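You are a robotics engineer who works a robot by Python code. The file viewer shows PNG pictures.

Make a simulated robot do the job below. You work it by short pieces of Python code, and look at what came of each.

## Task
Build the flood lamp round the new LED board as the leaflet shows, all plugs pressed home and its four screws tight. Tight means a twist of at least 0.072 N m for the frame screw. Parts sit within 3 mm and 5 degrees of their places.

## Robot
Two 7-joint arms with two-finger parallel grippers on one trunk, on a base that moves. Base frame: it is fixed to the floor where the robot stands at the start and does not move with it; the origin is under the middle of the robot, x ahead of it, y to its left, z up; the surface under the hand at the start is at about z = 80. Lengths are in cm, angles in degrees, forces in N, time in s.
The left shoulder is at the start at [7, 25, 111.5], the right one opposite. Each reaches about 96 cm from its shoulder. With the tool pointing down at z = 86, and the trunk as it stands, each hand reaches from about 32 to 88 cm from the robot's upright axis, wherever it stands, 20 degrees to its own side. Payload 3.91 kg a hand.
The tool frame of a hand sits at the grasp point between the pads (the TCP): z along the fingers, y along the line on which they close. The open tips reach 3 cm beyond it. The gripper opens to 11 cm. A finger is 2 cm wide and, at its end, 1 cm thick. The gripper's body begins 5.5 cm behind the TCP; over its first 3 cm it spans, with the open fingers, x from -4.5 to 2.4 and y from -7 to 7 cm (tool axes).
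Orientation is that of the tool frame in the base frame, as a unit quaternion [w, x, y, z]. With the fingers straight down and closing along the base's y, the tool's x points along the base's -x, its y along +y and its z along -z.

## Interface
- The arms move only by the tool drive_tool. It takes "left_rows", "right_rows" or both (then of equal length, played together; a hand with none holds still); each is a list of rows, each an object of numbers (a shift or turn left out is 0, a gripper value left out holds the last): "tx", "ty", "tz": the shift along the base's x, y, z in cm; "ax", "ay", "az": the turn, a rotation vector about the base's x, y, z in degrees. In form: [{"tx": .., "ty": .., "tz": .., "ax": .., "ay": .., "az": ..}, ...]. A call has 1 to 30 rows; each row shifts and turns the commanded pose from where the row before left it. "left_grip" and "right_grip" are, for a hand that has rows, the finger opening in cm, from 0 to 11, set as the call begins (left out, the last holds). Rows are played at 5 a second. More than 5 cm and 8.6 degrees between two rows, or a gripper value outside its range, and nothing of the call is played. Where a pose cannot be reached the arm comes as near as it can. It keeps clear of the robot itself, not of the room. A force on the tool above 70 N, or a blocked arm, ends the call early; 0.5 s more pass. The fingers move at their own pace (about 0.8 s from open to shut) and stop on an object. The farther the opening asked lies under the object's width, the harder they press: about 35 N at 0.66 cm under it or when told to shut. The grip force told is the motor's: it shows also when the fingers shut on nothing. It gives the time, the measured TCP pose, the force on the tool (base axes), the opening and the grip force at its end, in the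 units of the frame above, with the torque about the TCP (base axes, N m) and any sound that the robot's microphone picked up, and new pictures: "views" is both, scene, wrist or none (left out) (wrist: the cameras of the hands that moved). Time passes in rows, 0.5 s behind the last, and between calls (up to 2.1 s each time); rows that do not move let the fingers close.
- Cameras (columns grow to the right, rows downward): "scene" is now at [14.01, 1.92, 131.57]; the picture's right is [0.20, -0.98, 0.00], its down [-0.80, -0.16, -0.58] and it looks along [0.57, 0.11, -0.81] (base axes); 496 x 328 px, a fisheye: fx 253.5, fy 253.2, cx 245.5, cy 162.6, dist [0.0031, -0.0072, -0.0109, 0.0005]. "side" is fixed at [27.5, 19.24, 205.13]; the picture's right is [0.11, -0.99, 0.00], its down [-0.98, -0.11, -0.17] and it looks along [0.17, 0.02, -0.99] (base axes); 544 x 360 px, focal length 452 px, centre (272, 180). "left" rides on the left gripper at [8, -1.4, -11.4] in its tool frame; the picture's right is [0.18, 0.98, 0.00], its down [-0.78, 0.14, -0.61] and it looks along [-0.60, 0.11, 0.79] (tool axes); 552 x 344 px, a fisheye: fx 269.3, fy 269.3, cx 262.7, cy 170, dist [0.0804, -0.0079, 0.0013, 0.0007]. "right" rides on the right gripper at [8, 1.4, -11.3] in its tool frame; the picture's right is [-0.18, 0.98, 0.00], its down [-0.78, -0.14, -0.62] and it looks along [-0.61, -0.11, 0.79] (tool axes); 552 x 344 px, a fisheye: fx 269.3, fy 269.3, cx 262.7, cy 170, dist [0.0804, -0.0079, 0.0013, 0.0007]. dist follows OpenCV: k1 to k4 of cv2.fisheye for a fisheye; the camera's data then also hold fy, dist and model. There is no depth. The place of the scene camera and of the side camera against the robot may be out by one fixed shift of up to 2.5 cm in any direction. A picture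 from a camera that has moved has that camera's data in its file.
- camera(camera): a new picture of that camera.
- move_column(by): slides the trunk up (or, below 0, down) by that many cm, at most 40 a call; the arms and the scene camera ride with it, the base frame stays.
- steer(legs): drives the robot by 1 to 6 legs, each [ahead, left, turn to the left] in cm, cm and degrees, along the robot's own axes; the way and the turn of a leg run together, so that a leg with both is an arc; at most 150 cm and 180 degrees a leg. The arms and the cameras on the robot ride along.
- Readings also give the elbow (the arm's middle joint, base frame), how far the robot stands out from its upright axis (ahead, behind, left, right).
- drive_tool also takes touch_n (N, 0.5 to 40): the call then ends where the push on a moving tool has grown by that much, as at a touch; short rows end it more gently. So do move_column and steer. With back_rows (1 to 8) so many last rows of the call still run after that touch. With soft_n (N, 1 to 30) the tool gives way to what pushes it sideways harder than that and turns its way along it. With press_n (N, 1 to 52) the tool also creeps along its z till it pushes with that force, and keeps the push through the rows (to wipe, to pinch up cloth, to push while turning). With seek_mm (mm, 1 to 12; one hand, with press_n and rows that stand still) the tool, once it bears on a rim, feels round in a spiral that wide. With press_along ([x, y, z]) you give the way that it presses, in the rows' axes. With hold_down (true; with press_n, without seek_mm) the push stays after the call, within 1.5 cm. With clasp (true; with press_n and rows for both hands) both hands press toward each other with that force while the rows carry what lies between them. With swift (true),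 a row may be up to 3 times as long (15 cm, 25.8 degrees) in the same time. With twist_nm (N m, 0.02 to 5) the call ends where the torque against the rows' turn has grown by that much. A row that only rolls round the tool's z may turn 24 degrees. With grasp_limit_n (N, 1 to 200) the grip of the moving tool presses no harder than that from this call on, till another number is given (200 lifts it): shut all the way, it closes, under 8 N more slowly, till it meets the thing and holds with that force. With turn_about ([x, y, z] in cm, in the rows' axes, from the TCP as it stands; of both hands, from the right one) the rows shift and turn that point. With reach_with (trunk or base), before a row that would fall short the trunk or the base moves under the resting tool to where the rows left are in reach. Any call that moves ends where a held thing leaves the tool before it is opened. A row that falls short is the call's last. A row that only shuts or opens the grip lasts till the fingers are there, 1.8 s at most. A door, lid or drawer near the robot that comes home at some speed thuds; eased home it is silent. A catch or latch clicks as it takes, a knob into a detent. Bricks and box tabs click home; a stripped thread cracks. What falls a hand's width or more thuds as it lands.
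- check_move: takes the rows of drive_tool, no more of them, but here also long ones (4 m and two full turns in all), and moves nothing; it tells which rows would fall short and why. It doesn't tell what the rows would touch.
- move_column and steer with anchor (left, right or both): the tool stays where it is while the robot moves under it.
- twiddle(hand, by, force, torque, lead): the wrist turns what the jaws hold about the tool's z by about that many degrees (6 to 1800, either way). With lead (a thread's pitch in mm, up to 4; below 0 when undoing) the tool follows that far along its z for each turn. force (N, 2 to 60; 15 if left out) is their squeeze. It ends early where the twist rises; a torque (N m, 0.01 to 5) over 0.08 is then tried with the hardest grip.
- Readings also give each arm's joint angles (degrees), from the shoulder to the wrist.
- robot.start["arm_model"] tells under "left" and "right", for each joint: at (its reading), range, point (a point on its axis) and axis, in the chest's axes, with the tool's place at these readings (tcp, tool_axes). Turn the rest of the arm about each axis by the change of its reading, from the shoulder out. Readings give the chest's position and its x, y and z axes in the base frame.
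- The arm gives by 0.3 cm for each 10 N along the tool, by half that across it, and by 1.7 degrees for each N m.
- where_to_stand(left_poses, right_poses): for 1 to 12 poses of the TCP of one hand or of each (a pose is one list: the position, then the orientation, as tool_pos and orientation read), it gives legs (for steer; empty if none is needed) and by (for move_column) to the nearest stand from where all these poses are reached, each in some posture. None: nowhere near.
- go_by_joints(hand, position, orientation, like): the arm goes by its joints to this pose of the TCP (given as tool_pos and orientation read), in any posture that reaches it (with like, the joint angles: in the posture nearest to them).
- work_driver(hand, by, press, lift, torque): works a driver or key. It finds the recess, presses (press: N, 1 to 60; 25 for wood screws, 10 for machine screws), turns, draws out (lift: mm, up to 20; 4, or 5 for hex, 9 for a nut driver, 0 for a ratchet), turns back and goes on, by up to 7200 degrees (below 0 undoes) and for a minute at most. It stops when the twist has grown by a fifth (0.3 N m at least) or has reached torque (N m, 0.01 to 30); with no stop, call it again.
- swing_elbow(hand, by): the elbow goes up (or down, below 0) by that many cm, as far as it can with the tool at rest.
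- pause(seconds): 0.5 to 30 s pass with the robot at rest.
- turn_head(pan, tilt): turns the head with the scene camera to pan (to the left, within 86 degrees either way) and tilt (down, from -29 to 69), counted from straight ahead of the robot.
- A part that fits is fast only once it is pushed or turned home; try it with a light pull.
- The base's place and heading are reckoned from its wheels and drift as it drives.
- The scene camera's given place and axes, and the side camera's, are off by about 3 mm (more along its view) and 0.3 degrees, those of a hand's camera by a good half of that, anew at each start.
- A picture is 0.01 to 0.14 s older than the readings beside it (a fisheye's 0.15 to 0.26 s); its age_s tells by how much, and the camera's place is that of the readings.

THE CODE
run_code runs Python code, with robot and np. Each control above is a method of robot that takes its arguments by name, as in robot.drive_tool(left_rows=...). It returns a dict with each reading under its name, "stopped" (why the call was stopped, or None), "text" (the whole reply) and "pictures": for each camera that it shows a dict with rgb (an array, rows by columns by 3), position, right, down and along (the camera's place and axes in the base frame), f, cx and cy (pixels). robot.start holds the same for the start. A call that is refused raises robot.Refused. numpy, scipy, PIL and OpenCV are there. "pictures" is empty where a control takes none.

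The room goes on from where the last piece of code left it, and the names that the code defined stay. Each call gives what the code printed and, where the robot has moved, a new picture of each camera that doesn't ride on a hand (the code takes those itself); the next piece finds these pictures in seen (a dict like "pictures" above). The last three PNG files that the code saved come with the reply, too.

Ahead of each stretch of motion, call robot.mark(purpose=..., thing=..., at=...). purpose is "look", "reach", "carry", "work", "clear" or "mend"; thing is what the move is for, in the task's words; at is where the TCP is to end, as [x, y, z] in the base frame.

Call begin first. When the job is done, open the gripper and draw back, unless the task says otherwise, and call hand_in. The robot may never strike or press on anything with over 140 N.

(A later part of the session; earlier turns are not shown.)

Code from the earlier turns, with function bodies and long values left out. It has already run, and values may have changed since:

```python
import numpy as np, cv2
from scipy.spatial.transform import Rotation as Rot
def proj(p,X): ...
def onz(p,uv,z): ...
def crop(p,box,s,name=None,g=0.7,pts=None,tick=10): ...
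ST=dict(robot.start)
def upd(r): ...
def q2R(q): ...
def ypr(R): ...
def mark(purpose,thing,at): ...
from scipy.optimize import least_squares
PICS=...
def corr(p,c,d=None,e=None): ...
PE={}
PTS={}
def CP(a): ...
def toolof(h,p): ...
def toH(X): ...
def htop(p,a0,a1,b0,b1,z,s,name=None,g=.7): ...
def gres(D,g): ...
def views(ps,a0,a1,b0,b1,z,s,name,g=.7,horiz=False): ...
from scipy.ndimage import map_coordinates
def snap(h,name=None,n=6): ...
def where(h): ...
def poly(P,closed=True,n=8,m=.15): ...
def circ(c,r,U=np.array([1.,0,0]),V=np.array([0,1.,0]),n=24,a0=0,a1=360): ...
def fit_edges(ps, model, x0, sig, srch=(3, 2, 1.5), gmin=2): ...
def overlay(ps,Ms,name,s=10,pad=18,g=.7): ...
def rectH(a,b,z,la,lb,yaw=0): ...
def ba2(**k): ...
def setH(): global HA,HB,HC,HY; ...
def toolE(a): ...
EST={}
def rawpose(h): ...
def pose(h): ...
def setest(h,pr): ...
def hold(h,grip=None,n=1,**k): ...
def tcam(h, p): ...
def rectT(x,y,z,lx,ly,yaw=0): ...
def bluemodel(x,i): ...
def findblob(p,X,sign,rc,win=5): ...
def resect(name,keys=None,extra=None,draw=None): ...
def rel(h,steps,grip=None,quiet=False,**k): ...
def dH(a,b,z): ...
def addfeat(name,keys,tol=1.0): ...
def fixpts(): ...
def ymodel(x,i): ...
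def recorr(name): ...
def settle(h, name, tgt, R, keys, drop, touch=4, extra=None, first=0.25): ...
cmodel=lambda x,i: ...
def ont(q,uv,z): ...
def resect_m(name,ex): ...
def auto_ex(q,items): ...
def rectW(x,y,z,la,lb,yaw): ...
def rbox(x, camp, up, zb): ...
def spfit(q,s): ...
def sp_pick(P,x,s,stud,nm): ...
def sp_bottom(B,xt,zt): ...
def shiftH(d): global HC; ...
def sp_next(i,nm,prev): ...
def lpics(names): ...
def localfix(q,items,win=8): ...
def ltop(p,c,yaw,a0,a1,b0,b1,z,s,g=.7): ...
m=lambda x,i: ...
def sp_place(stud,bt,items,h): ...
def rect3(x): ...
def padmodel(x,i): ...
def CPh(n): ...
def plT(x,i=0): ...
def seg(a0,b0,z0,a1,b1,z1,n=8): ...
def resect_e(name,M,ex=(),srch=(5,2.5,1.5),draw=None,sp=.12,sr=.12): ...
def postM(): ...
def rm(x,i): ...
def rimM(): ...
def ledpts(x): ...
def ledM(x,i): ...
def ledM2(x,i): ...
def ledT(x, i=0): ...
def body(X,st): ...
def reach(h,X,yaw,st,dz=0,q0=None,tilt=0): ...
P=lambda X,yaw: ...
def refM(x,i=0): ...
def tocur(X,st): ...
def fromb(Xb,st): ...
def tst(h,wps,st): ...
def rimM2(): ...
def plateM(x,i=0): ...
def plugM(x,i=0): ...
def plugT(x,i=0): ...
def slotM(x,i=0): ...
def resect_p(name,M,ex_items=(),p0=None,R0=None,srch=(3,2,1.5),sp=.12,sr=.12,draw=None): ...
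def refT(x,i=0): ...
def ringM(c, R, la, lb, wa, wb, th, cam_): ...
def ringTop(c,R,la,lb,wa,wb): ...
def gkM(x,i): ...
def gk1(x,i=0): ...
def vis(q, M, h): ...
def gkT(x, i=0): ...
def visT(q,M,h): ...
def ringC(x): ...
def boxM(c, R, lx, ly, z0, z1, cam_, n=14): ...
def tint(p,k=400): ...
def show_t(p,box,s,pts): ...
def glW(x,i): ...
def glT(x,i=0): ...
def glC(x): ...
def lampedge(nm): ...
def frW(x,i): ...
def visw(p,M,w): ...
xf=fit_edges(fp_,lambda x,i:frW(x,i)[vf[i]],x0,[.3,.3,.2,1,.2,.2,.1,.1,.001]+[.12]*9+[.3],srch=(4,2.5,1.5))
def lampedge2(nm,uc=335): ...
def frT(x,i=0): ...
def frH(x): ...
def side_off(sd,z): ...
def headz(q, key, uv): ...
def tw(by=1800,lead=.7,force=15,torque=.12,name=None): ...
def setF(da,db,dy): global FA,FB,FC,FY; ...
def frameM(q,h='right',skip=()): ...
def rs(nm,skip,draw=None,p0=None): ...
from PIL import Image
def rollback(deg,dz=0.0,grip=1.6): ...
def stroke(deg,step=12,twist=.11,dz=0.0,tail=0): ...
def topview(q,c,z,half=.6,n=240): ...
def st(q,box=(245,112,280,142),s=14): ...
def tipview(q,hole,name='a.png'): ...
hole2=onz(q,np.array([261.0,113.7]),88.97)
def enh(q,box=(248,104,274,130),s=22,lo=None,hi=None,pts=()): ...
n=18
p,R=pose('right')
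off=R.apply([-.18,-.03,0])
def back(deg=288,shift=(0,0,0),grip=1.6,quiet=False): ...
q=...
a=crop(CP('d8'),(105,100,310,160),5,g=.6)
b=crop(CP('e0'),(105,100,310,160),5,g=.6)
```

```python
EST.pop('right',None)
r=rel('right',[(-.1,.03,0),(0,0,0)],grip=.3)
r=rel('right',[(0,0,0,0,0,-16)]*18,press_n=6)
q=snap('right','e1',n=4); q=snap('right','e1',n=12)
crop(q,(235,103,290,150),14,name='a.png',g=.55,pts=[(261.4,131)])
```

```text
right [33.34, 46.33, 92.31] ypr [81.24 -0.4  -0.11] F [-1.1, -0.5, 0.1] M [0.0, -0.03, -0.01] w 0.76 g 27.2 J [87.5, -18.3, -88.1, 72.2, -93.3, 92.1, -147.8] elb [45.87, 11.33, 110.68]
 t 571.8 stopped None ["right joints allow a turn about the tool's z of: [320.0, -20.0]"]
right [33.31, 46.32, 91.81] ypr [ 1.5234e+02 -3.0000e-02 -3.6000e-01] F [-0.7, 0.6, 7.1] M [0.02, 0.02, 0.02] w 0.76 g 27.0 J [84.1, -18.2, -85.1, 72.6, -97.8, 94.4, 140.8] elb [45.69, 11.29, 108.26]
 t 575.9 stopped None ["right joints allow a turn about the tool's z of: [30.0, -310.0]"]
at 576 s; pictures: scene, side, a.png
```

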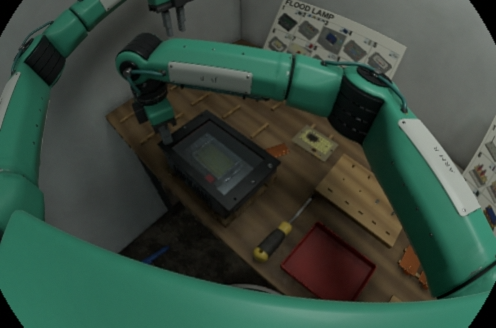

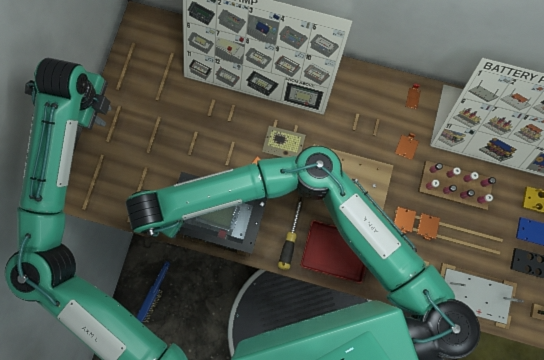

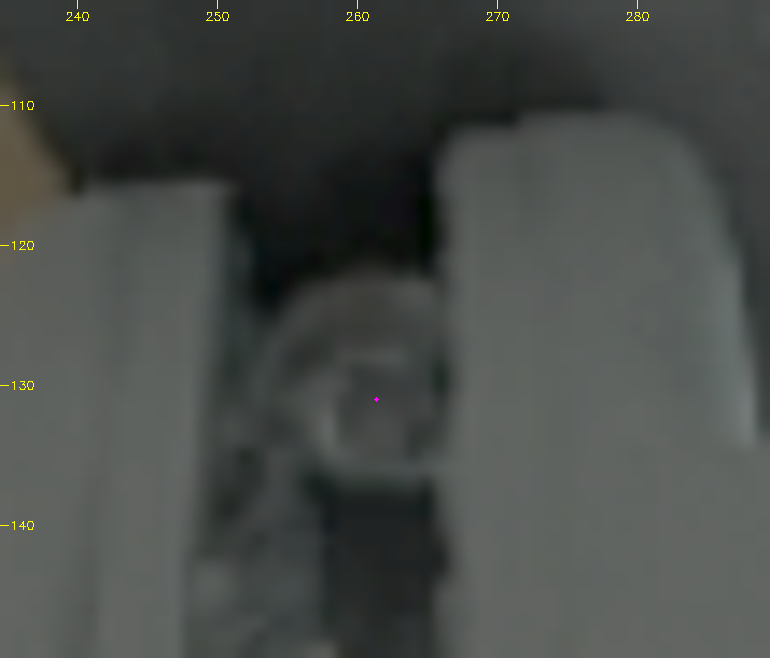

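```python
r=rel('right',[(0,0,.3)]+[(0,0,0,0,0,24)]*12,grip=1.6)
q=snap('right','e2',n=4); q=snap('right','e2',n=12)
def res2(nm,skip,draw=None):
    EST.pop('right',None); PE.pop(nm,None); q=CP(nm); q['tool']=toolof('right',PICS[nm][0])
    return resect_p(nm,frameM(q,skip=skip),[],sp=.3,sr=.15,srch=(5,3,2,1.5,1.2),draw=draw)
q=res2('e2',('fLN','fRF'))
crop(q,(235,103,290,150),14,name='a.png',g=.55,pts=[proj(q,np.r_[33.28,46.44,z]) for z in(89.3,89.6,89.9)])
```

```text
right [33.44, 46.27, 91.98] ypr [80.76 -0.17  0.15] F [0.6, -0.5, 0.5] M [-0.06, 0.0, -0.02] w 1.58 g 0.1 J [89.5, -17.9, -90.2, 72.5, -90.6, 89.8, -147.4] elb [46.02, 11.33, 111.47]
 t 578.9 stopped None ["right joints allow a turn about the tool's z of: [320.0, -20.0]"]
resect e2 111 / 111 rms 0.45 [-0.38  0.06 -0.07  0.47  0.18 -1.97] []
right true [33.25 46.37 92.05] H [-5.2  10.79 92.05] ypr [78.81  0.27  0.26]
at 579 s; pictures: scene, side, a.png
```

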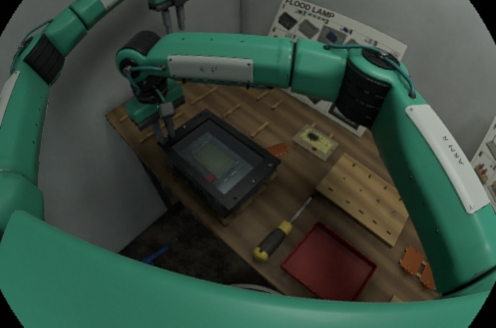

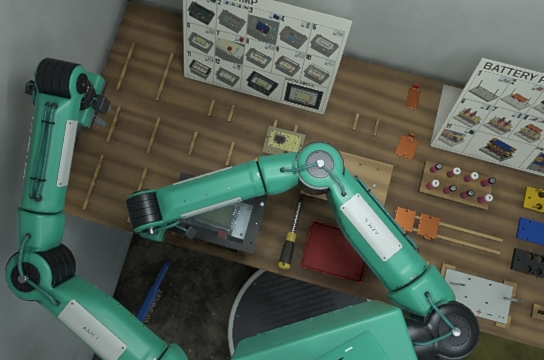

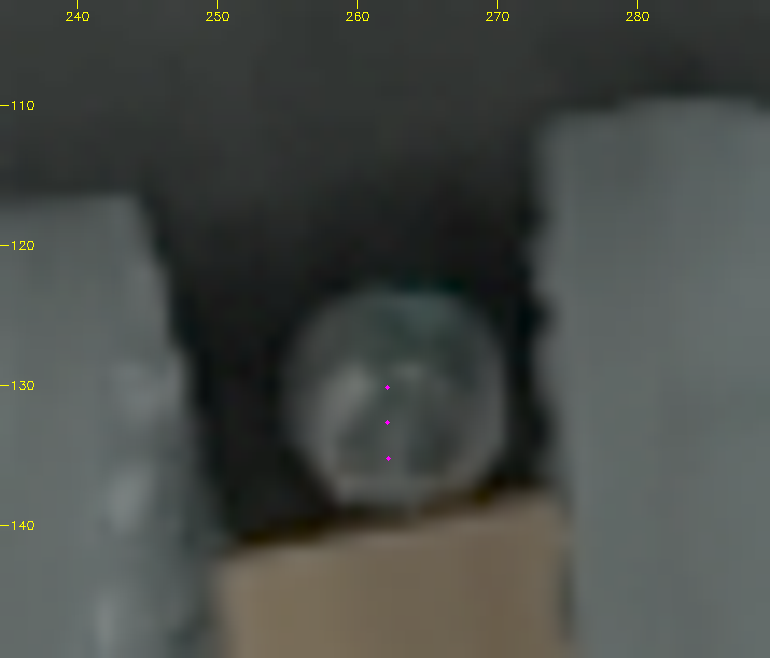

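```python
EST.pop('right',None)
def fwd(twist=.085,grip=0,dz=0.0):
    st=[10,18]+[22]*11+[18]
    rows=[(0,0,0)]*2+[(0,0,dz/len(st),0,0,-a) for a in st]
    return rel('right',rows,grip=grip,twist_nm=twist,quiet=True)
def line(r,tag=''):
    print(tag,'t',r['clock'],r['right_tool_pos'],'yaw',ypr(q2R(r['right_orientation']))[0],'F',r['right_wrist_force'],'M',r['right_moment'],'w',r['right_grip_width'],'J7',r['right_joint angles'][6],'elb',r['right_elbow'][2],r['stopped'],r.get('heard'))
HP=[]
for i in range(3):
    r=fwd(); line(r,'fwd')
    if r['stopped']: break
    r=back(288,quiet=True); line(r,'back')
    q=snap('right',n=2); q=snap('right','e%d'%(3+i),n=8); HP.append(crop(q,(245,112,280,145),9,g=.55))
if HP: Image.fromarray(np.hstack(HP)).save('a.png')
```

```text
fwd t 582.3 [33.38, 46.45, 91.94] yaw -129.33 F [-0.9, 0.6, 0.6] M [-0.02, -0.06, 0.0] w 0.79 J7 62.5 elb 109.84 stopped in row 14 (right hand): the torque grew by the amount asked; the commanded pose is now the measured one None
at 582 s; pictures: scene, side
```

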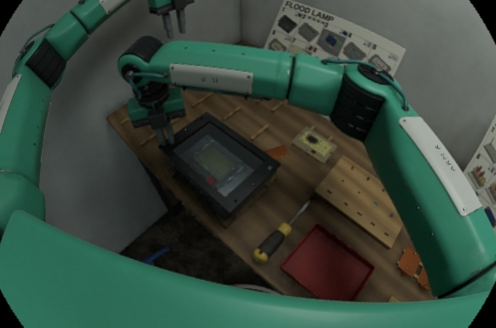

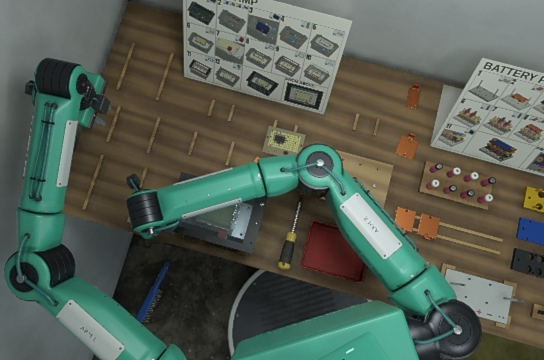

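```python
q=snap('right',n=2); q=snap('right','e3',n=10); a=crop(q,(240,108,285,148),12,g=.55)
r=rel('right',[(0,0,0,0,0,-6)]+[(0,0,0,0,0,-9)]*8,twist_nm=.07,quiet=True); line(r)
q=snap('right',n=2); q=snap('right','e4',n=10); b=crop(q,(240,108,285,148),12,g=.55)
Image.fromarray(np.hstack([a,b])).save('a.png')
```

```text
t 584.5 [33.4, 46.43, 91.93] yaw 169.22 F [-0.5, 0.0, -0.1] M [0.02, 0.08, -0.03] w 0.79 J7 123.6 elb 108.59 stopped in row 9 (right hand): the torque grew by the amount asked; the commanded pose is now the measured one None
at 584 s; pictures: scene, side, a.png
```

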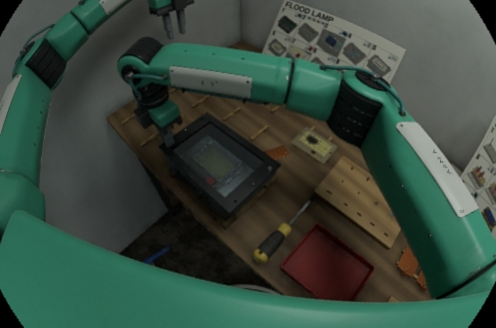

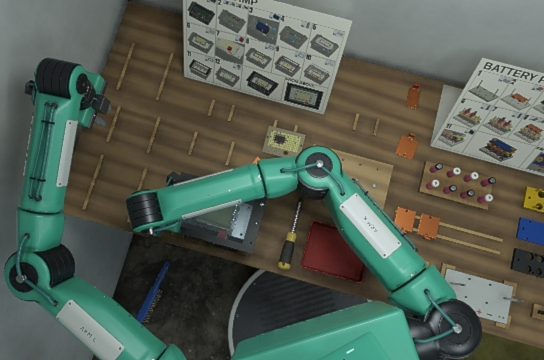

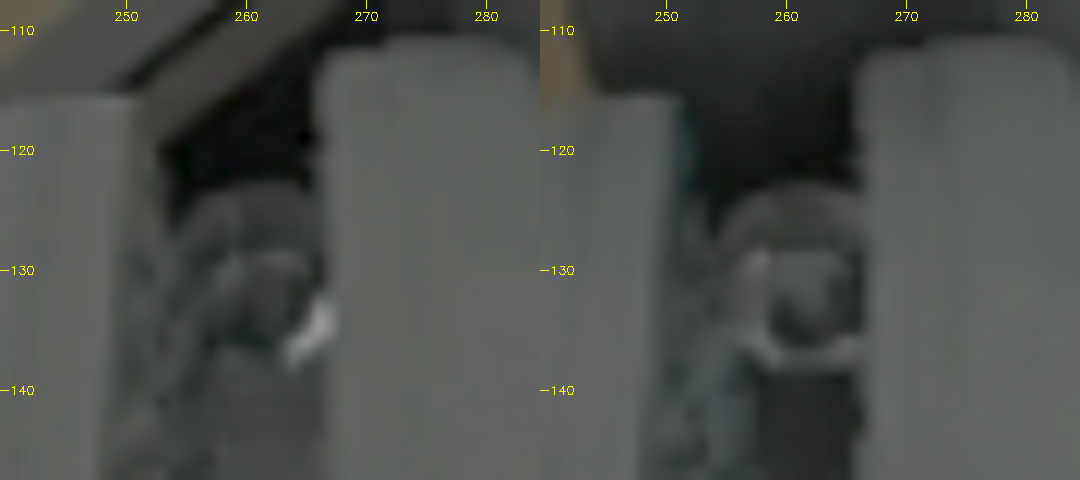

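```python
c=robot.camera(camera='right'); print([k for k in c.keys()]); print(c['text'][:600])
r=upd(robot.pause(seconds=1.0)); print([l for l in r['text'].split('\n') if l.startswith('right_') or 'mean' in l])
print([a for a in dir(robot) if not a.startswith('_')])
```

```text
['stopped', 'text', 'taken', 'pictures']
taken
['left_mean force: [-0.07, -0.01, -0.01]', 'right_tool_pos: [33.4, 46.43, 91.93]', 'right_orientation: [0.001, 0.996, -0.094, 0.002]', 'right_wrist_force: [-2.1, 1.2, 0.5]', 'right_mean force: [-1.42, 0.41, 0.09]', 'right_moment: [0.0, 0.07, -0.01]', 'right_grip_width: 0.79', 'right_grasp_force: 35.1', 'right_joint angles: [83.1, -18.2, -85.4, 72.4, -98.7, 94.4, 123.6]', 'right_elbow: [45.54, 10.99, 108.59]']
['Refused', 'start']
at 585 s; pictures: scene, side
```

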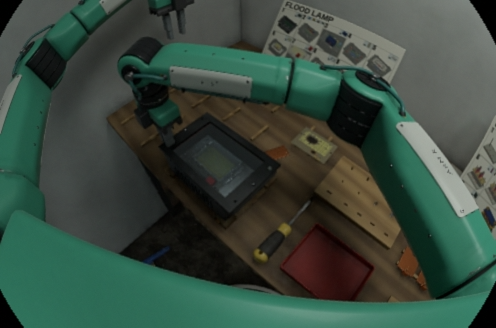

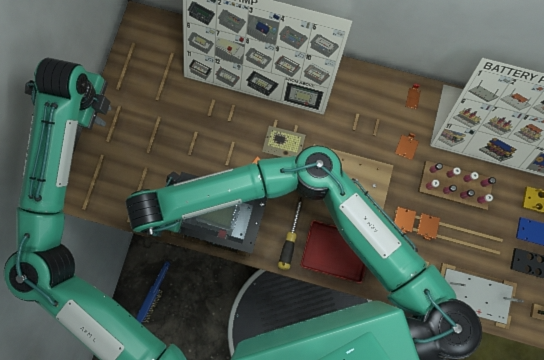

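```python
LM=[]
def line(r,tag=''):
    LM.append(r['left_moment'])
    print(tag,'t',r['clock'],r['right_tool_pos'],'yaw',ypr(q2R(r['right_orientation']))[0],'F',r['right_wrist_force'],'M',r['right_moment'],'w',r['right_grip_width'],'J7',r['right_joint angles'][6],'elb',r['right_elbow'][2],r['stopped'],r.get('heard'))
def backto(j7=-148,shift=(0,0,0),grip=1.6):
    return back(ST['right_joint angles'][6]-j7,shift,grip,quiet=True)
HP=[];NM=[]
def look(nm,skip):
    snap('right',n=2); snap('right',nm,n=10); q=res2(nm,skip); EST.pop('right',None); NM.append(nm); return q
r=backto(shift=(0,0,.08)); line(r,'back'); look('e5',('fLN','fRF'))
for i in range(2):
    r=fwd(twist=.2,grip=.3); line(r,'fwd')
    if r['stopped']: break
    r=backto(); line(r,'back'); look('e%d'%(6+i),('fLN','fRF'))
def strip(names,ax,zs=(89.3,89.6,89.9),name='a.png'):
    ims=[]
    for nm in names:
        q=CP(nm); ims.append(crop(q,(248,114,278,144),10,g=.55,pts=[proj(q,np.r_[ax[:2],z]) for z in zs]))
    Image.fromarray(np.hstack(ims)).save(name)
strip(['e2']+NM,np.array([33.28,46.44]))
```

```text
back t 588.6 [33.68, 46.35, 92.02] yaw 80.92 F [0.6, 0.9, -0.4] M [0.02, -0.01, -0.01] w 1.57 J7 -147.8 elb 111.86 None None
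resect e5 59 / 109 rms 0.58 [ 0.59 -0.09  0.22  0.04  2.8  -0.97] []
right true [33.79 46.31 92.24] H [-4.66 10.82 92.24] ypr [80.   -0.74  2.7 ]
fwd t 592.4 [33.43, 46.3, 91.99] yaw 152.34 F [-0.4, -1.1, -0.3] M [-0.06, -0.01, -0.01] w 0.79 J7 140.9 elb 110.62 None None
back t 595.9 [33.41, 46.34, 92.0] yaw 81.81 F [-0.9, -1.6, -0.2] M [0.0, -0.01, 0.04] w 1.57 J7 -148.6 elb 112.34 None None
resect e6 26 / 110 rms 0.68 [-0.07  0.1  -0.15 -0.03 -0.05  0.52] []
right true [33.37 46.62 91.93] H [-5.13 11.06 91.93] ypr [82.35 -0.44 -0.32]
fwd t 600.0 [33.42, 46.29, 91.98] yaw 153.4 F [0.0, -2.8, 0.3] M [-0.08, -0.02, -0.01] w 0.79 J7 140.0 elb 112.62 None None
back t 603.3 [33.51, 46.17, 92.03] yaw 81.81 F [0.1, 0.3, 0.4] M [0.02, -0.01, -0.03] w 1.58 J7 -148.4 elb 112.46 None None
resect e7 78 / 110 rms 0.65 [ 0.04 -0.2  -0.03  0.98  1.19 -1.11] []
right true [33.46 46.31 92.1 ] H [-4.98 10.77 92.1 ] ypr [80.72  0.35  1.1 ]
at 603 s; pictures: scene, side, a.png
```

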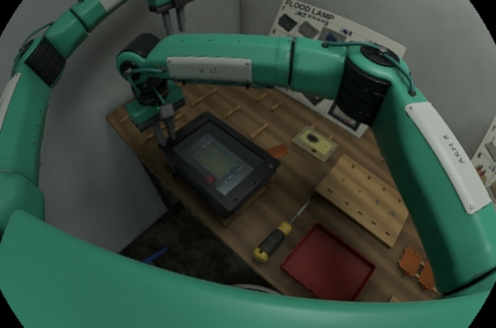

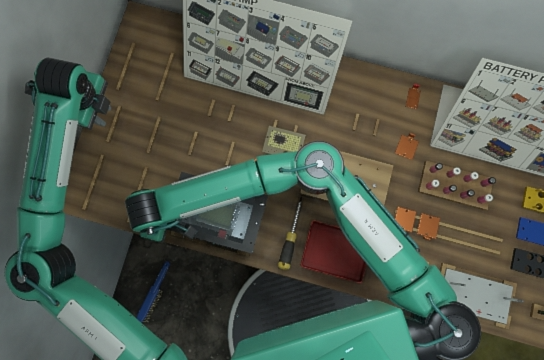

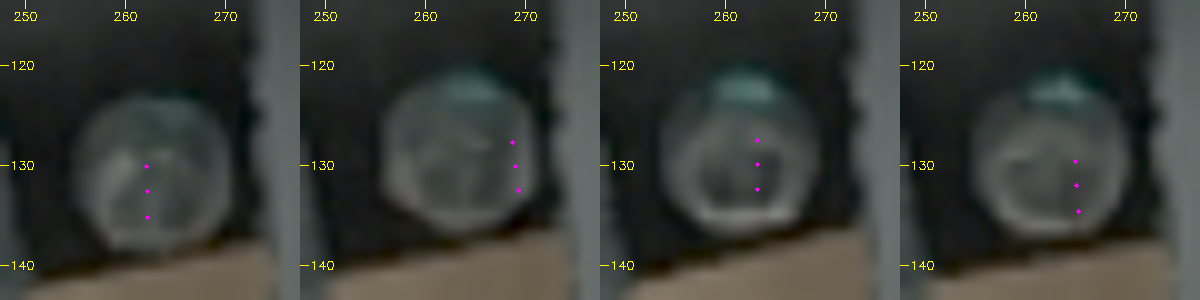

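```python
print(xf)
import io,contextlib
def res3(nm,skip,draw=None,yaws=(-2.5,-1.2,0,1),quiet=False):
    p,h=PICS[nm]; best=None
    PE.pop(nm,None); q0=CP(nm); q0['tool']=toolof('right',p); M=frameM(q0,skip=skip)
    for y0 in yaws:
      for dx,dy in((0,0),(-.2,0),(.2,0),(0,.2),(0,-.2)):
        e=np.array([dx,dy,0,0,0,y0],float); e0=np.array([0,0,0,0,0,-.8])
        for sr_ in (4,2.5,1.5,1.2):
            q=corr(p,h,e=e); uv=proj(q,M[:,:3]); t=proj(q,M[:,:3]+.01*M[:,3:])-uv; t/=np.linalg.norm(t,axis=1)[:,None]; nn=np.stack([-t[:,1],t[:,0]],1)
            s=np.arange(-sr_-.5,sr_+.51,.1); Q=uv[:,None]+s[None,:,None]*nn[:,None]
            pr=np.stack([map_coordinates(p['rgb'][...,c].astype(float),[Q[...,1],Q[...,0]],order=1,mode='nearest') for c in range(3)],-1)
            g=np.linalg.norm(pr[:,10:]-pr[:,:-10],axis=-1); j=g.argmax(1)
            ok=(j>0)&(j<g.shape[1]-1)&(g.max(1)>2)&(uv.min(1)>2)&(uv[:,0]<p['rgb'].shape[1]-3)
            T=uv+s[5:-5][j][:,None]*nn
            def f(e):
                q=corr(p,h,e=e)
                return np.concatenate([((proj(q,M[:,:3])-T)*nn).sum(1)*ok/.5,(e-e0)/np.array([.25,.25,.12,.2,.2,1.5])])
            e=least_squares(f,e,loss='soft_l1',max_nfev=15).x
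        r=f(e); sc=np.minimum(r[:len(M)]**2,4).sum()+4*(~ok).sum()+(r[len(M):]**2).sum()
        if best is None or sc<best[0]: best=(sc,e,ok.sum())
        if ok.mean()>.95: break
      if best[2]>.95*len(M): break
    PE[nm]=best[1]; q=CP(nm); q['tool']=toolE(nm)
    if not quiet: print(nm,'ok',best[2],'/',len(M),'e',best[1].round(2),'tool',q['tool'][0].round(2),ypr(q['tool'][1]))
    if draw: overlay([q],[M[:,:3]],draw,s=4,pad=12,g=.6)
    return q
def headstrip(items,name='a.png',s=10):
    ims=[]
    for nm,key in items:
        q=CP(nm); P=PTS[key]
        im=crop(q,(246,110,278,146),s,g=.5)
        for X,col in((circ(P,.4,n=24)[:,:3],(255,0,255)),(circ(P+[0,0,.3],.4,n=24)[:,:3],(0,255,0))):
            for u,v in proj(q,X): cv2.circle(im,(int((u-246+.5)*s),int((v-110+.5)*s)),1,col,-1)
        ims.append(im)
    Image.fromarray(np.hstack(ims)).save(name)
for nm in('e2','e5','e6','e7'): res3(nm,('fLN','fRF'))
headstrip([(n,'fLN') for n in('e2','e5','e6','e7')])
for nm in('c0','c1','c5','c7'): res3(nm,('fLN','fRF'),draw='c.png' if nm=='c5' else None)
headstrip([(n,'fRF') for n in('c0','c1','c5','c7')],'b.png')
```

```text
[ 4.08679724e+01  6.47052716e+01  8.15847789e+01 -8.98042810e+00
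  1.54658207e+01  2.37340474e+01  1.73381277e+00  3.10415791e+00
  8.00025229e-01  2.01320246e-01 -1.47039524e-02  1.16574303e-01
 -2.72106806e-02  5.05965742e-03 -5.61701864e-02  5.60790627e-02
 -7.77263988e-02 -4.81170027e-02  6.85704333e+00]
e2 ok 108 / 111 e [-0.37  0.13 -0.04  0.27  0.26 -2.06] tool [33.26 46.39 92.05] [7.872e+01 6.000e-02 3.100e-01]
e5 ok 63 / 109 e [-0.3  -0.03  0.19  0.2   0.08 -3.  ] tool [33.7  46.29 92.35] [ 7.794e+01 -1.400e-01  5.000e-02]
e6 ok 22 / 110 e [-0.08  0.2  -0.    0.21  0.07  1.21] tool [33.24 46.8  92.1 ] [83.04 -0.22 -0.17]
e7 ok 63 / 110 e [-0.19 -0.09  0.27  0.29  0.08 -1.99] tool [33.57 46.24 92.35] [79.83 -0.17 -0.1 ]
c0 ok 36 / 36 e [-0.07  0.23 -0.14 -0.16  0.01  0.12] tool [40.04 23.42 91.86] [148.77  -0.49   0.28]
c1 ok 50 / 51 e [-0.59  0.33  0.    0.02  0.   -5.53] tool [40.27 23.46 92.11] [71.62 -0.55 -0.22]
c5 ok 65 / 67 e [-0.1   0.16  0.16 -0.27 -0.13  0.34] tool [40.26 23.47 92.3 ] [-36.46   0.42  -1.41]
c7 ok 74 / 92 e [-0.32  0.18  0.   -0.12 -0.05  2.48] tool [40.37 23.42 92.06] [-79.2    0.48  -1.09]
at 603 s; pictures: a.png, c.png, b.png
```

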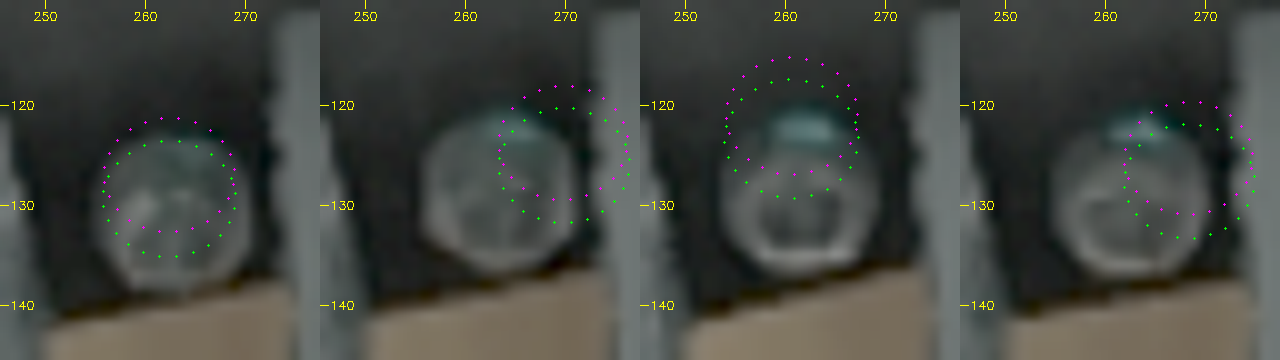

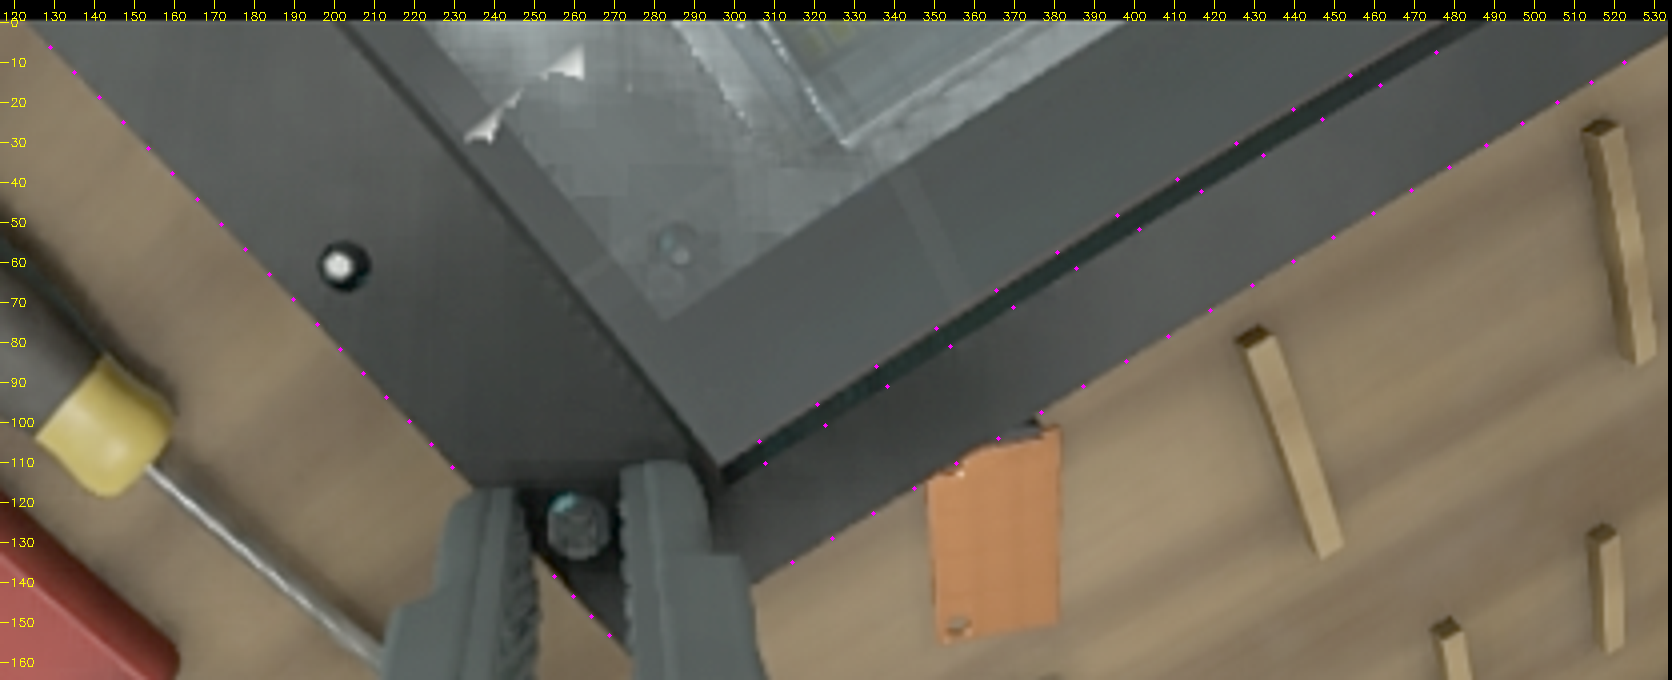

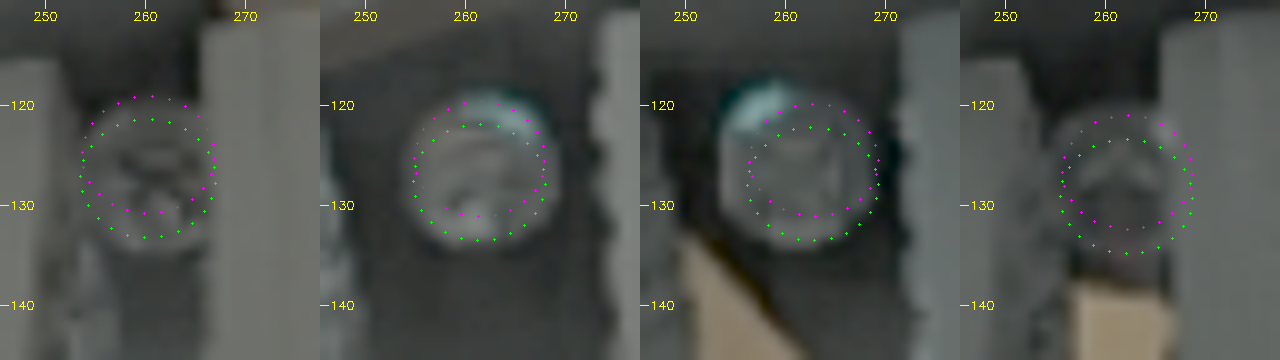

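```python
for nm in('e2','e5','e6','e7'):
    p_=PICS[nm][0]; print(nm,p_['position'],p_['along'],p_['right'],p_.get('age_s'),p_['rgb'].mean())
q=CP('e6'); q['tool']=toolof('right',PICS['e6'][0]); PE.pop('e6'); q0=CP('e6'); q0['tool']=toolof('right',PICS['e6'][0])
overlay([q0],[frameM(q0,skip=('fLN','fRF'))[:,:3]],'a.png',s=4,pad=12,g=.6)
PE.pop('e7'); q0=CP('e7'); q0['tool']=toolof('right',PICS['e7'][0])
overlay([q0],[frameM(q0,skip=('fLN','fRF'))[:,:3]],'b.png',s=4,pad=12,g=.6)
print(side_off(snap('side',n=16),88.97))
```

```text
e2 [ 30.74  38.68 103.38] [ 0.2048  0.5784 -0.7897] [-9.425e-01  3.342e-01  4.000e-04] 0.213 58.14928097966521
e5 [ 30.97  38.83 103.46] [ 0.2037  0.5766 -0.7912] [-0.9434  0.3316 -0.0012] 0.226 58.24662608133917
e6 [ 30.93  38.89 103.42] [ 0.1973  0.5779 -0.7918] [-0.9484  0.3169 -0.0051] 0.229 60.23124684024267
e7 [ 30.95  38.75 103.39] [ 0.1968  0.5778 -0.7922] [-0.9484  0.317  -0.0045] 0.199 59.06099384900573
{'holeRN': array([ 0.2 , -0.02])}
at 603 s; pictures: a.png, b.png
```

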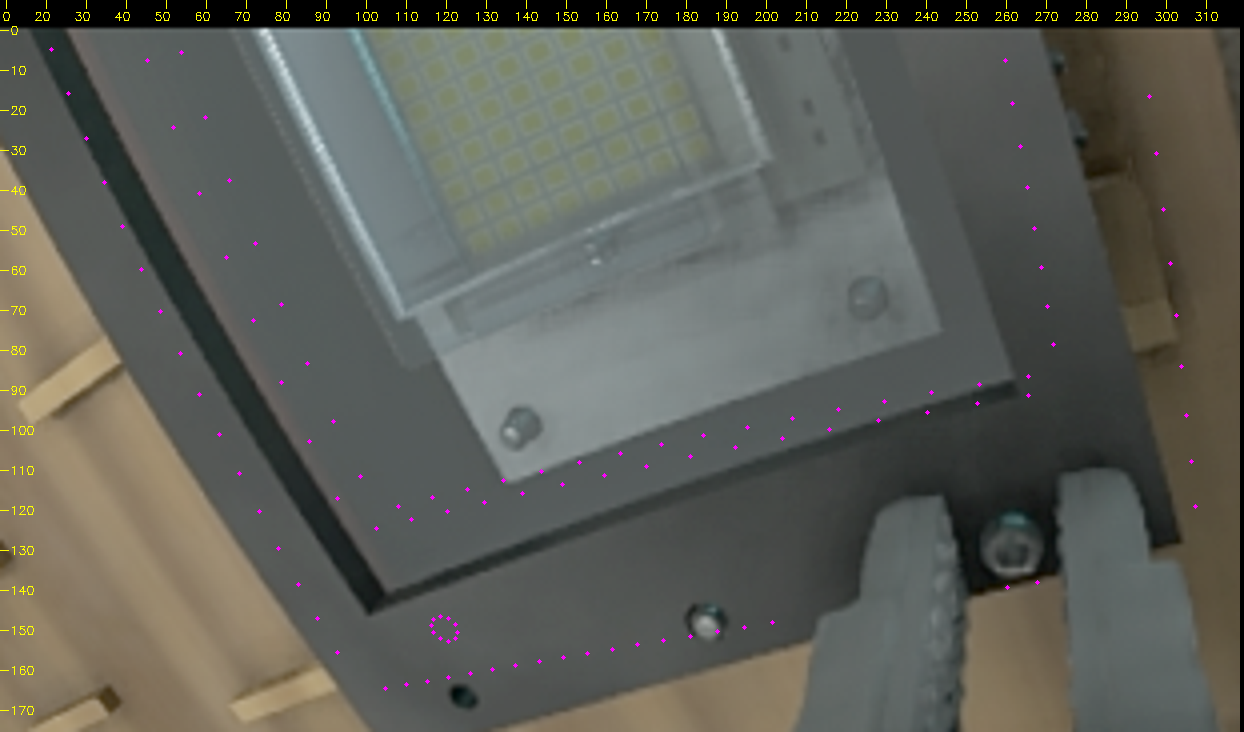

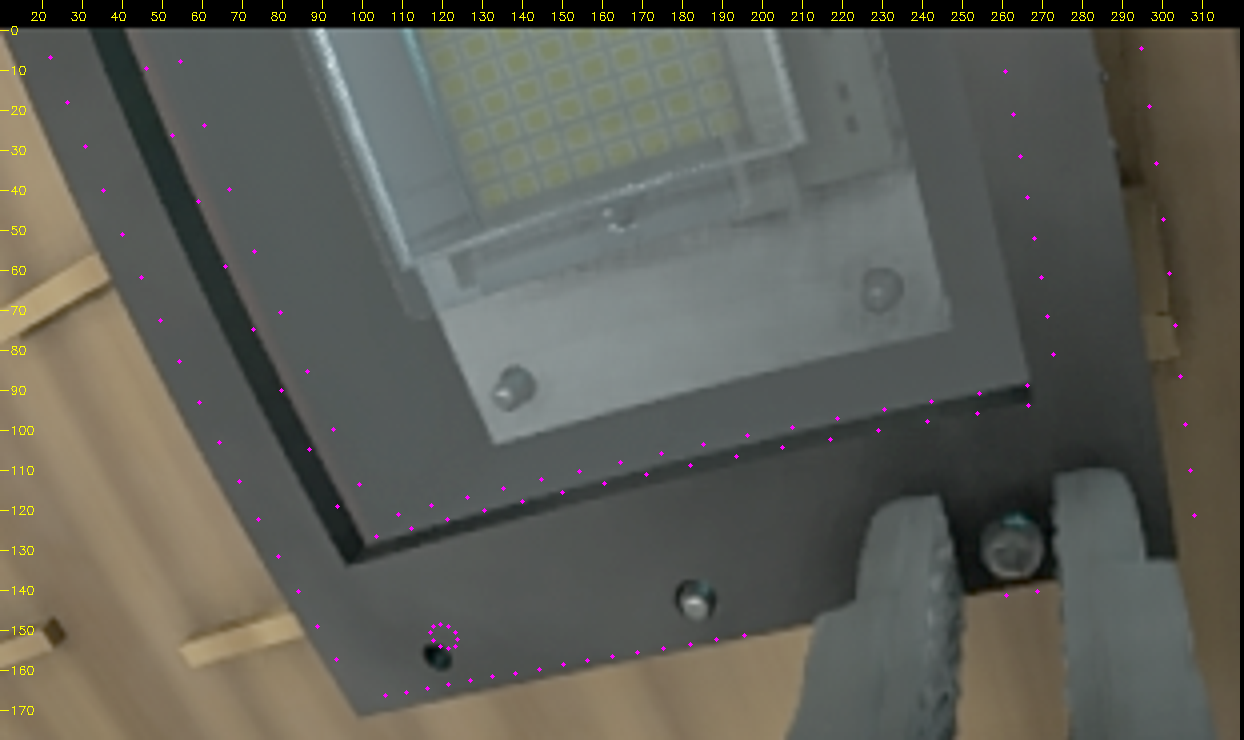

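```python
def res3(nm,skip,draw=None,yaws=(0,-2,-4,-6,-8,2,4,6),quiet=False):
    p,h=PICS[nm]; best=None
    PE.pop(nm,None); q0=CP(nm); q0['tool']=toolof('right',p); M=frameM(q0,skip=skip); arm=q0['position']-q0['tool'][0]
    def E(x):
        e=x.copy(); e[:3]+=Rot.from_rotvec(np.radians(x[3:6])).apply(arm)-arm; return e
    for dx,dy in((-.15,.1),(0,0),(-.3,.2)):
      for y0 in yaws:
        x=np.array([dx,dy,0,0,0,y0],float)
        for sr_ in (4,2.5,1.5,1.2):
            q=corr(p,h,e=E(x)); uv=proj(q,M[:,:3]); t=proj(q,M[:,:3]+.01*M[:,3:])-uv; t/=np.linalg.norm(t,axis=1)[:,None]; nn=np.stack([-t[:,1],t[:,0]],1)
            s=np.arange(-sr_-.5,sr_+.51,.1); Q=uv[:,None]+s[None,:,None]*nn[:,None]
            pr=np.stack([map_coordinates(p['rgb'][...,c].astype(float),[Q[...,1],Q[...,0]],order=1,mode='nearest') for c in range(3)],-1)
            g=np.linalg.norm(pr[:,10:]-pr[:,:-10],axis=-1); j=g.argmax(1)
            ok=(j>0)&(j<g.shape[1]-1)&(g.max(1)>2)&(uv.min(1)>2)&(uv[:,0]<p['rgb'].shape[1]-3)
            T=uv+s[5:-5][j][:,None]*nn
            def f(x):
                q=corr(p,h,e=E(x))
                return np.concatenate([((proj(q,M[:,:3])-T)*nn).sum(1)*ok/.5,x/np.array([.25,.25,.12,.2,.2,5])])
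            x=least_squares(f,x,loss='soft_l1',max_nfev=15).x
        r=f(x); sc=np.minimum(r[:len(M)]**2,4).sum()+4*(~ok).sum()+(r[len(M):]**2).sum()
        if best is None or sc<best[0]: best=(sc,x,ok.sum())
        if ok.mean()>.93: break
      if best[2]>.93*len(M): break
    PE[nm]=E(best[1]); q=CP(nm); q['tool']=toolE(nm)
    if not quiet: print(nm,'ok',best[2],'/',len(M),'x',best[1].round(2),'tool',q['tool'][0].round(2),ypr(q['tool'][1]))
    if draw: overlay([q],[M[:,:3]],draw,s=4,pad=12,g=.6)
    return q
def headgap(nm,key,R_=.46,hh=.3):
    # fits the head's outline; returns its height over the seat and its sideways offset
    q=CP(nm); P=PTS[key]; img=q['rgb'].astype(float).mean(2)
    from scipy.spatial import ConvexHull
    best=[]
    for dz in np.arange(-.3,.7,.02):
        for dy in np.arange(-.2,.21,.02):
            C=P+[0,0,dz]+dy*q['right']
            uv=proj(q,np.r_[circ(C,R_,n=36)[:,:3],circ(C+[0,0,hh],R_*.95,n=36)[:,:3]]); uv=uv[ConvexHull(uv).vertices]
            nn=uv-uv.mean(0); nn/=np.linalg.norm(nn,axis=1)[:,None]
            a=map_coordinates(img,(uv-.7*nn).T[::-1],order=1); b=map_coordinates(img,(uv+.7*nn).T[::-1],order=1)
            best.append((np.mean(np.clip((a-b)/(a+b),-.1,.25)),dz,dy))
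    return np.round(max(best),3)
for nm in('e2','e5','e6','e7'): res3(nm,('fLN','fRF')); print('   gap',headgap(nm,'fLN'))
headstrip([(n,'fLN') for n in('e2','e5','e6','e7')])
for nm in('c0','c1','c5','c7'): res3(nm,('fLN','fRF')); print('   gap',headgap(nm,'fRF'))
headstrip([(n,'fRF') for n in('c0','c1','c5','c7')],'b.png')
```

```text
e2 ok 107 / 111 x [-0.15  0.08 -0.02  0.39  0.18 -2.05] tool [33.26 46.38 92.05] [78.74  0.2   0.25]
   gap [0.25 0.32 0.04]
e5 ok 102 / 109 x [-0.35  0.01 -0.05  0.21  0.16 -2.74] tool [33.28 46.44 92.09] [78.21 -0.14  0.13]
   gap [0.25 0.26 0.06]
e6 ok 109 / 110 x [-0.32 -0.01 -0.01  0.22  0.32 -7.24] tool [33.2  46.5  92.07] [74.59 -0.26  0.09]
   gap [0.249 0.22  0.04 ]
e7 ok 103 / 110 x [-0.33  0.03  0.04  0.43  0.11 -1.96] tool [33.19 46.39 92.09] [ 7.987e+01 -3.000e-02 -6.000e-02]
   gap [0.25 0.2  0.06]
c0 ok 36 / 36 x [-0.07  0.19 -0.14 -0.17  0.03  0.15] tool [40.04 23.42 91.87] [148.8   -0.48   0.31]
   gap [0.118 0.1   0.06 ]
c1 ok 51 / 51 x [ 0.06  0.02 -0.02 -0.   -0.06 -5.52] tool [40.24 23.49 92.08] [71.63 -0.56 -0.29]
   gap [0.25 0.06 0.06]
c5 ok 65 / 67 x [-0.03  0.13  0.18 -0.24 -0.12  0.35] tool [40.27 23.46 92.28] [-36.46   0.4   -1.39]
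   gap [ 0.248 -0.04  -0.12 ]
c7 ok 90 / 92 x [ 0.05  0.22  0.11 -1.06 -0.02  2.67] tool [40.39 23.5  92.16] [-79.01   1.4   -1.27]
   gap [ 0.11  0.06 -0.02]
at 603 s; pictures: a.png, b.png
```

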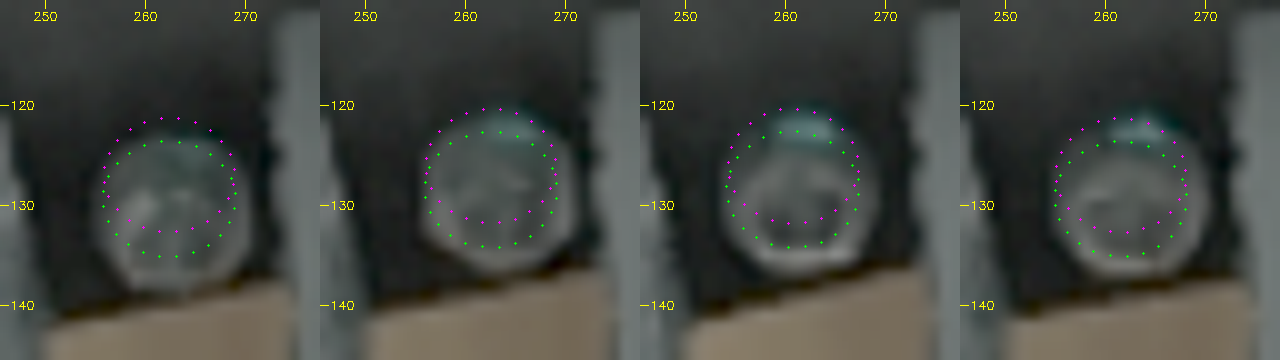

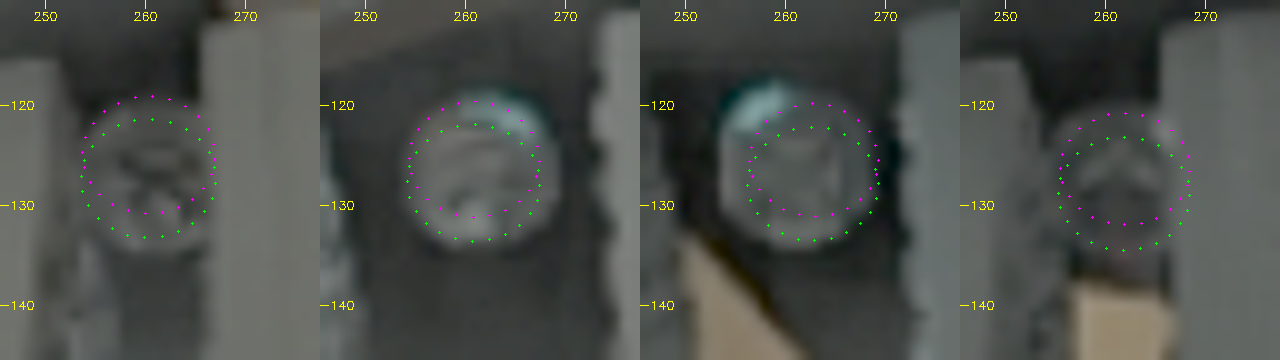

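```python
r=tw(by=1440,lead=.7,force=30,torque=.11)
q=look2=None
snap('right',n=2); snap('right','e8',n=10); res3('e8',('fLN','fRF')); print('gap',headgap('e8','fLN'))
headstrip([('e8','fLN')],s=16)
```

```text
clock: 632.2 | right_tool_pos: [33.43, 46.39, 91.93] | right_wrist_force: [0.5, -0.3, 0.4] | right_mean force: [-0.09, 0.18, -0.06] | right_moment: [-0.05, 0.03, -0.02] | right_grip_width: 1.46 | right_grasp_force: 0.1 | right_joint angles: [94.0, -18.7, -95.9, 71.8, -84.3, 84.9, 72.5] | right_elbow: [45.36, 11.41, 114.56] | fingers rolled: 402.0 | strokes: 4 | stopped: the twist at the wrist rose to the torque asked for | stopped: the twist at the wrist rose to the torque asked for [-139.51    0.35    0.61]
e8 ok 78 / 81 x [-0.19 -0.06 -0.02  0.22  0.06  0.53] tool [33.24 46.44 92.05] [-1.3896e+02  1.1000e-01  4.0000e-01]
gap [ 0.25  0.2  -0.1 ]
at 632 s; pictures: scene, side, a.png
```

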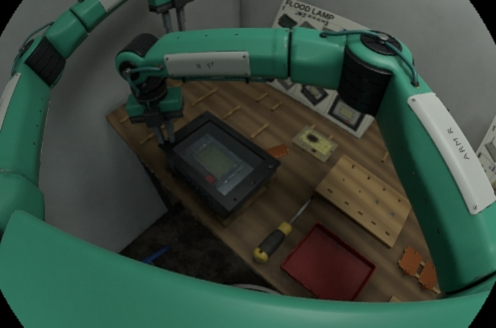

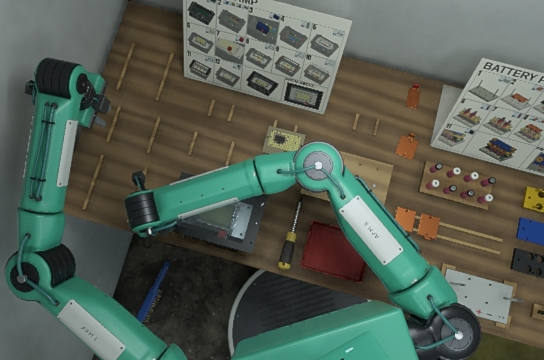

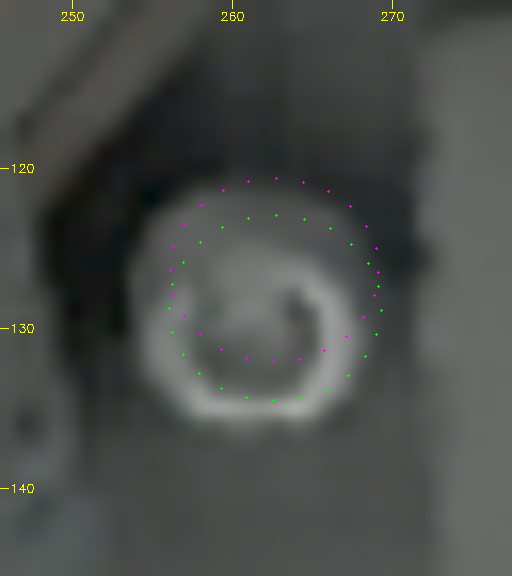

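```python
r=tw(by=120,lead=.7,force=35,torque=.11)
snap('right',n=2); snap('right','e9',n=10); res3('e9',('fLN','fRF')); print('gap',headgap('e9','fLN'))
headstrip([('e8','fLN'),('e9','fLN')],s=16)
```

```text
clock: 654.8 | right_tool_pos: [33.33, 46.27, 91.86] | right_wrist_force: [0.0, 0.5, 0.2] | right_mean force: [-0.31, 0.18, -0.09] | right_moment: [0.0, 0.01, -0.01] | right_grip_width: 1.48 | right_grasp_force: 0.1 | right_joint angles: [98.6, -19.1, -100.8, 72.5, -78.6, 79.7, 149.2] | right_elbow: [45.39, 11.55, 117.67] | fingers rolled: 120.0 | strokes: 4 | stopped: None [ 1.4353e+02 -4.4000e-01 -1.4000e-01]
e9 ok 67 / 67 x [-0.14  0.1   0.33  0.1   0.05  0.5 ] tool [33.19 46.41 92.25] [144.1   -0.37  -0.32]
gap [ 0.25  0.3  -0.02]
at 655 s; pictures: scene, side, a.png
```

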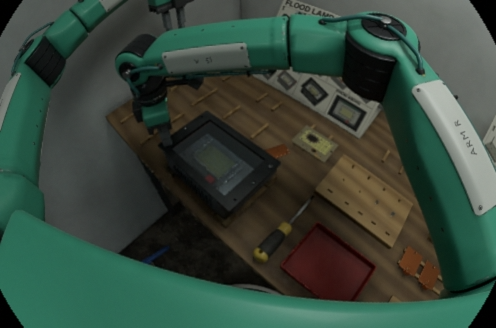

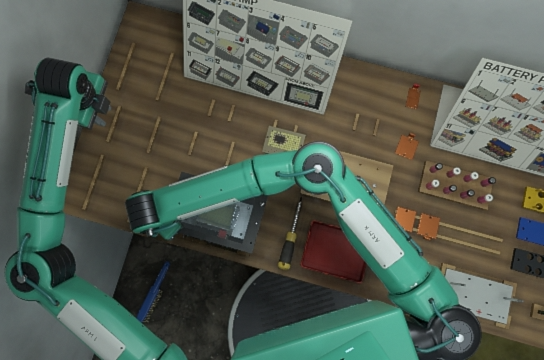

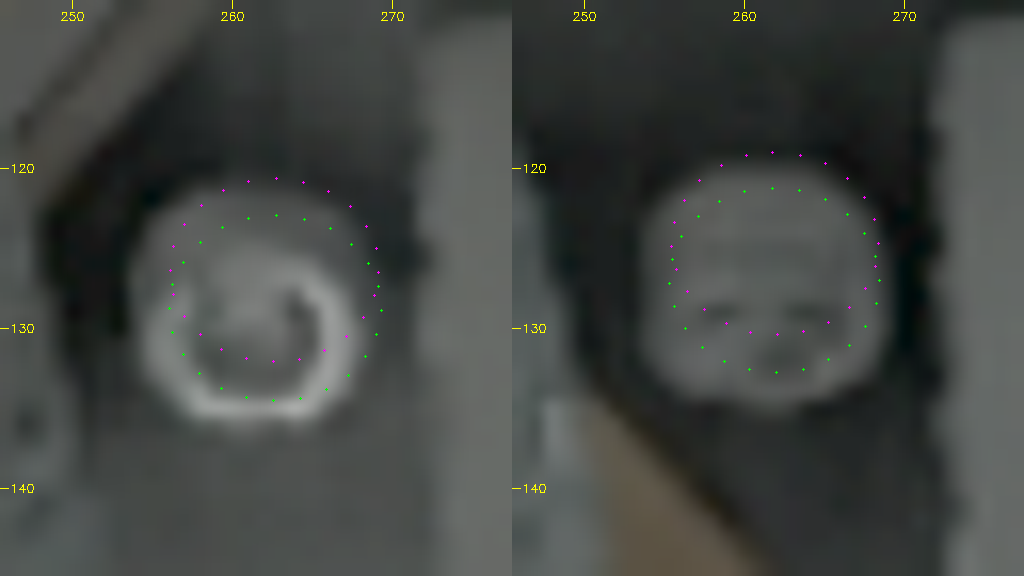

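```python
EST.pop('right',None)
r=rel('right',[(0,0,0)]*3+[(0,0,0,0,0,-4)]*3,grip=0,quiet=True); line(r)
Ms=[r['right_moment']]; Fs=[]
for i in range(8):
    r=upd(robot.pause(seconds=.5)); Ms.append(r['right_moment']); LM.append(r['left_moment']); Fs.append(r['right_mean force'])
Ms=np.array(Ms); print(Ms[:,2],Ms.mean(0).round(3),np.mean(Fs,0).round(2)); print('left noise',np.mean(LM,0).round(3),np.std(LM,0).round(3),len(LM))
```

```text
t 656.6 [33.41, 46.32, 92.02] yaw 131.84 F [0.0, 0.1, -0.1] M [-0.03, 0.0, 0.07] w 0.75 J7 161.0 elb 117.91 None None
[ 0.07 -0.01  0.05  0.03 -0.01  0.01  0.02 -0.03 -0.02] [-0.002  0.019  0.012] [-0.62 -0.28  0.13]
left noise [ 0.001 -0.009 -0.011] [0.017 0.019 0.013] 14
at 661 s; pictures: scene, side
```

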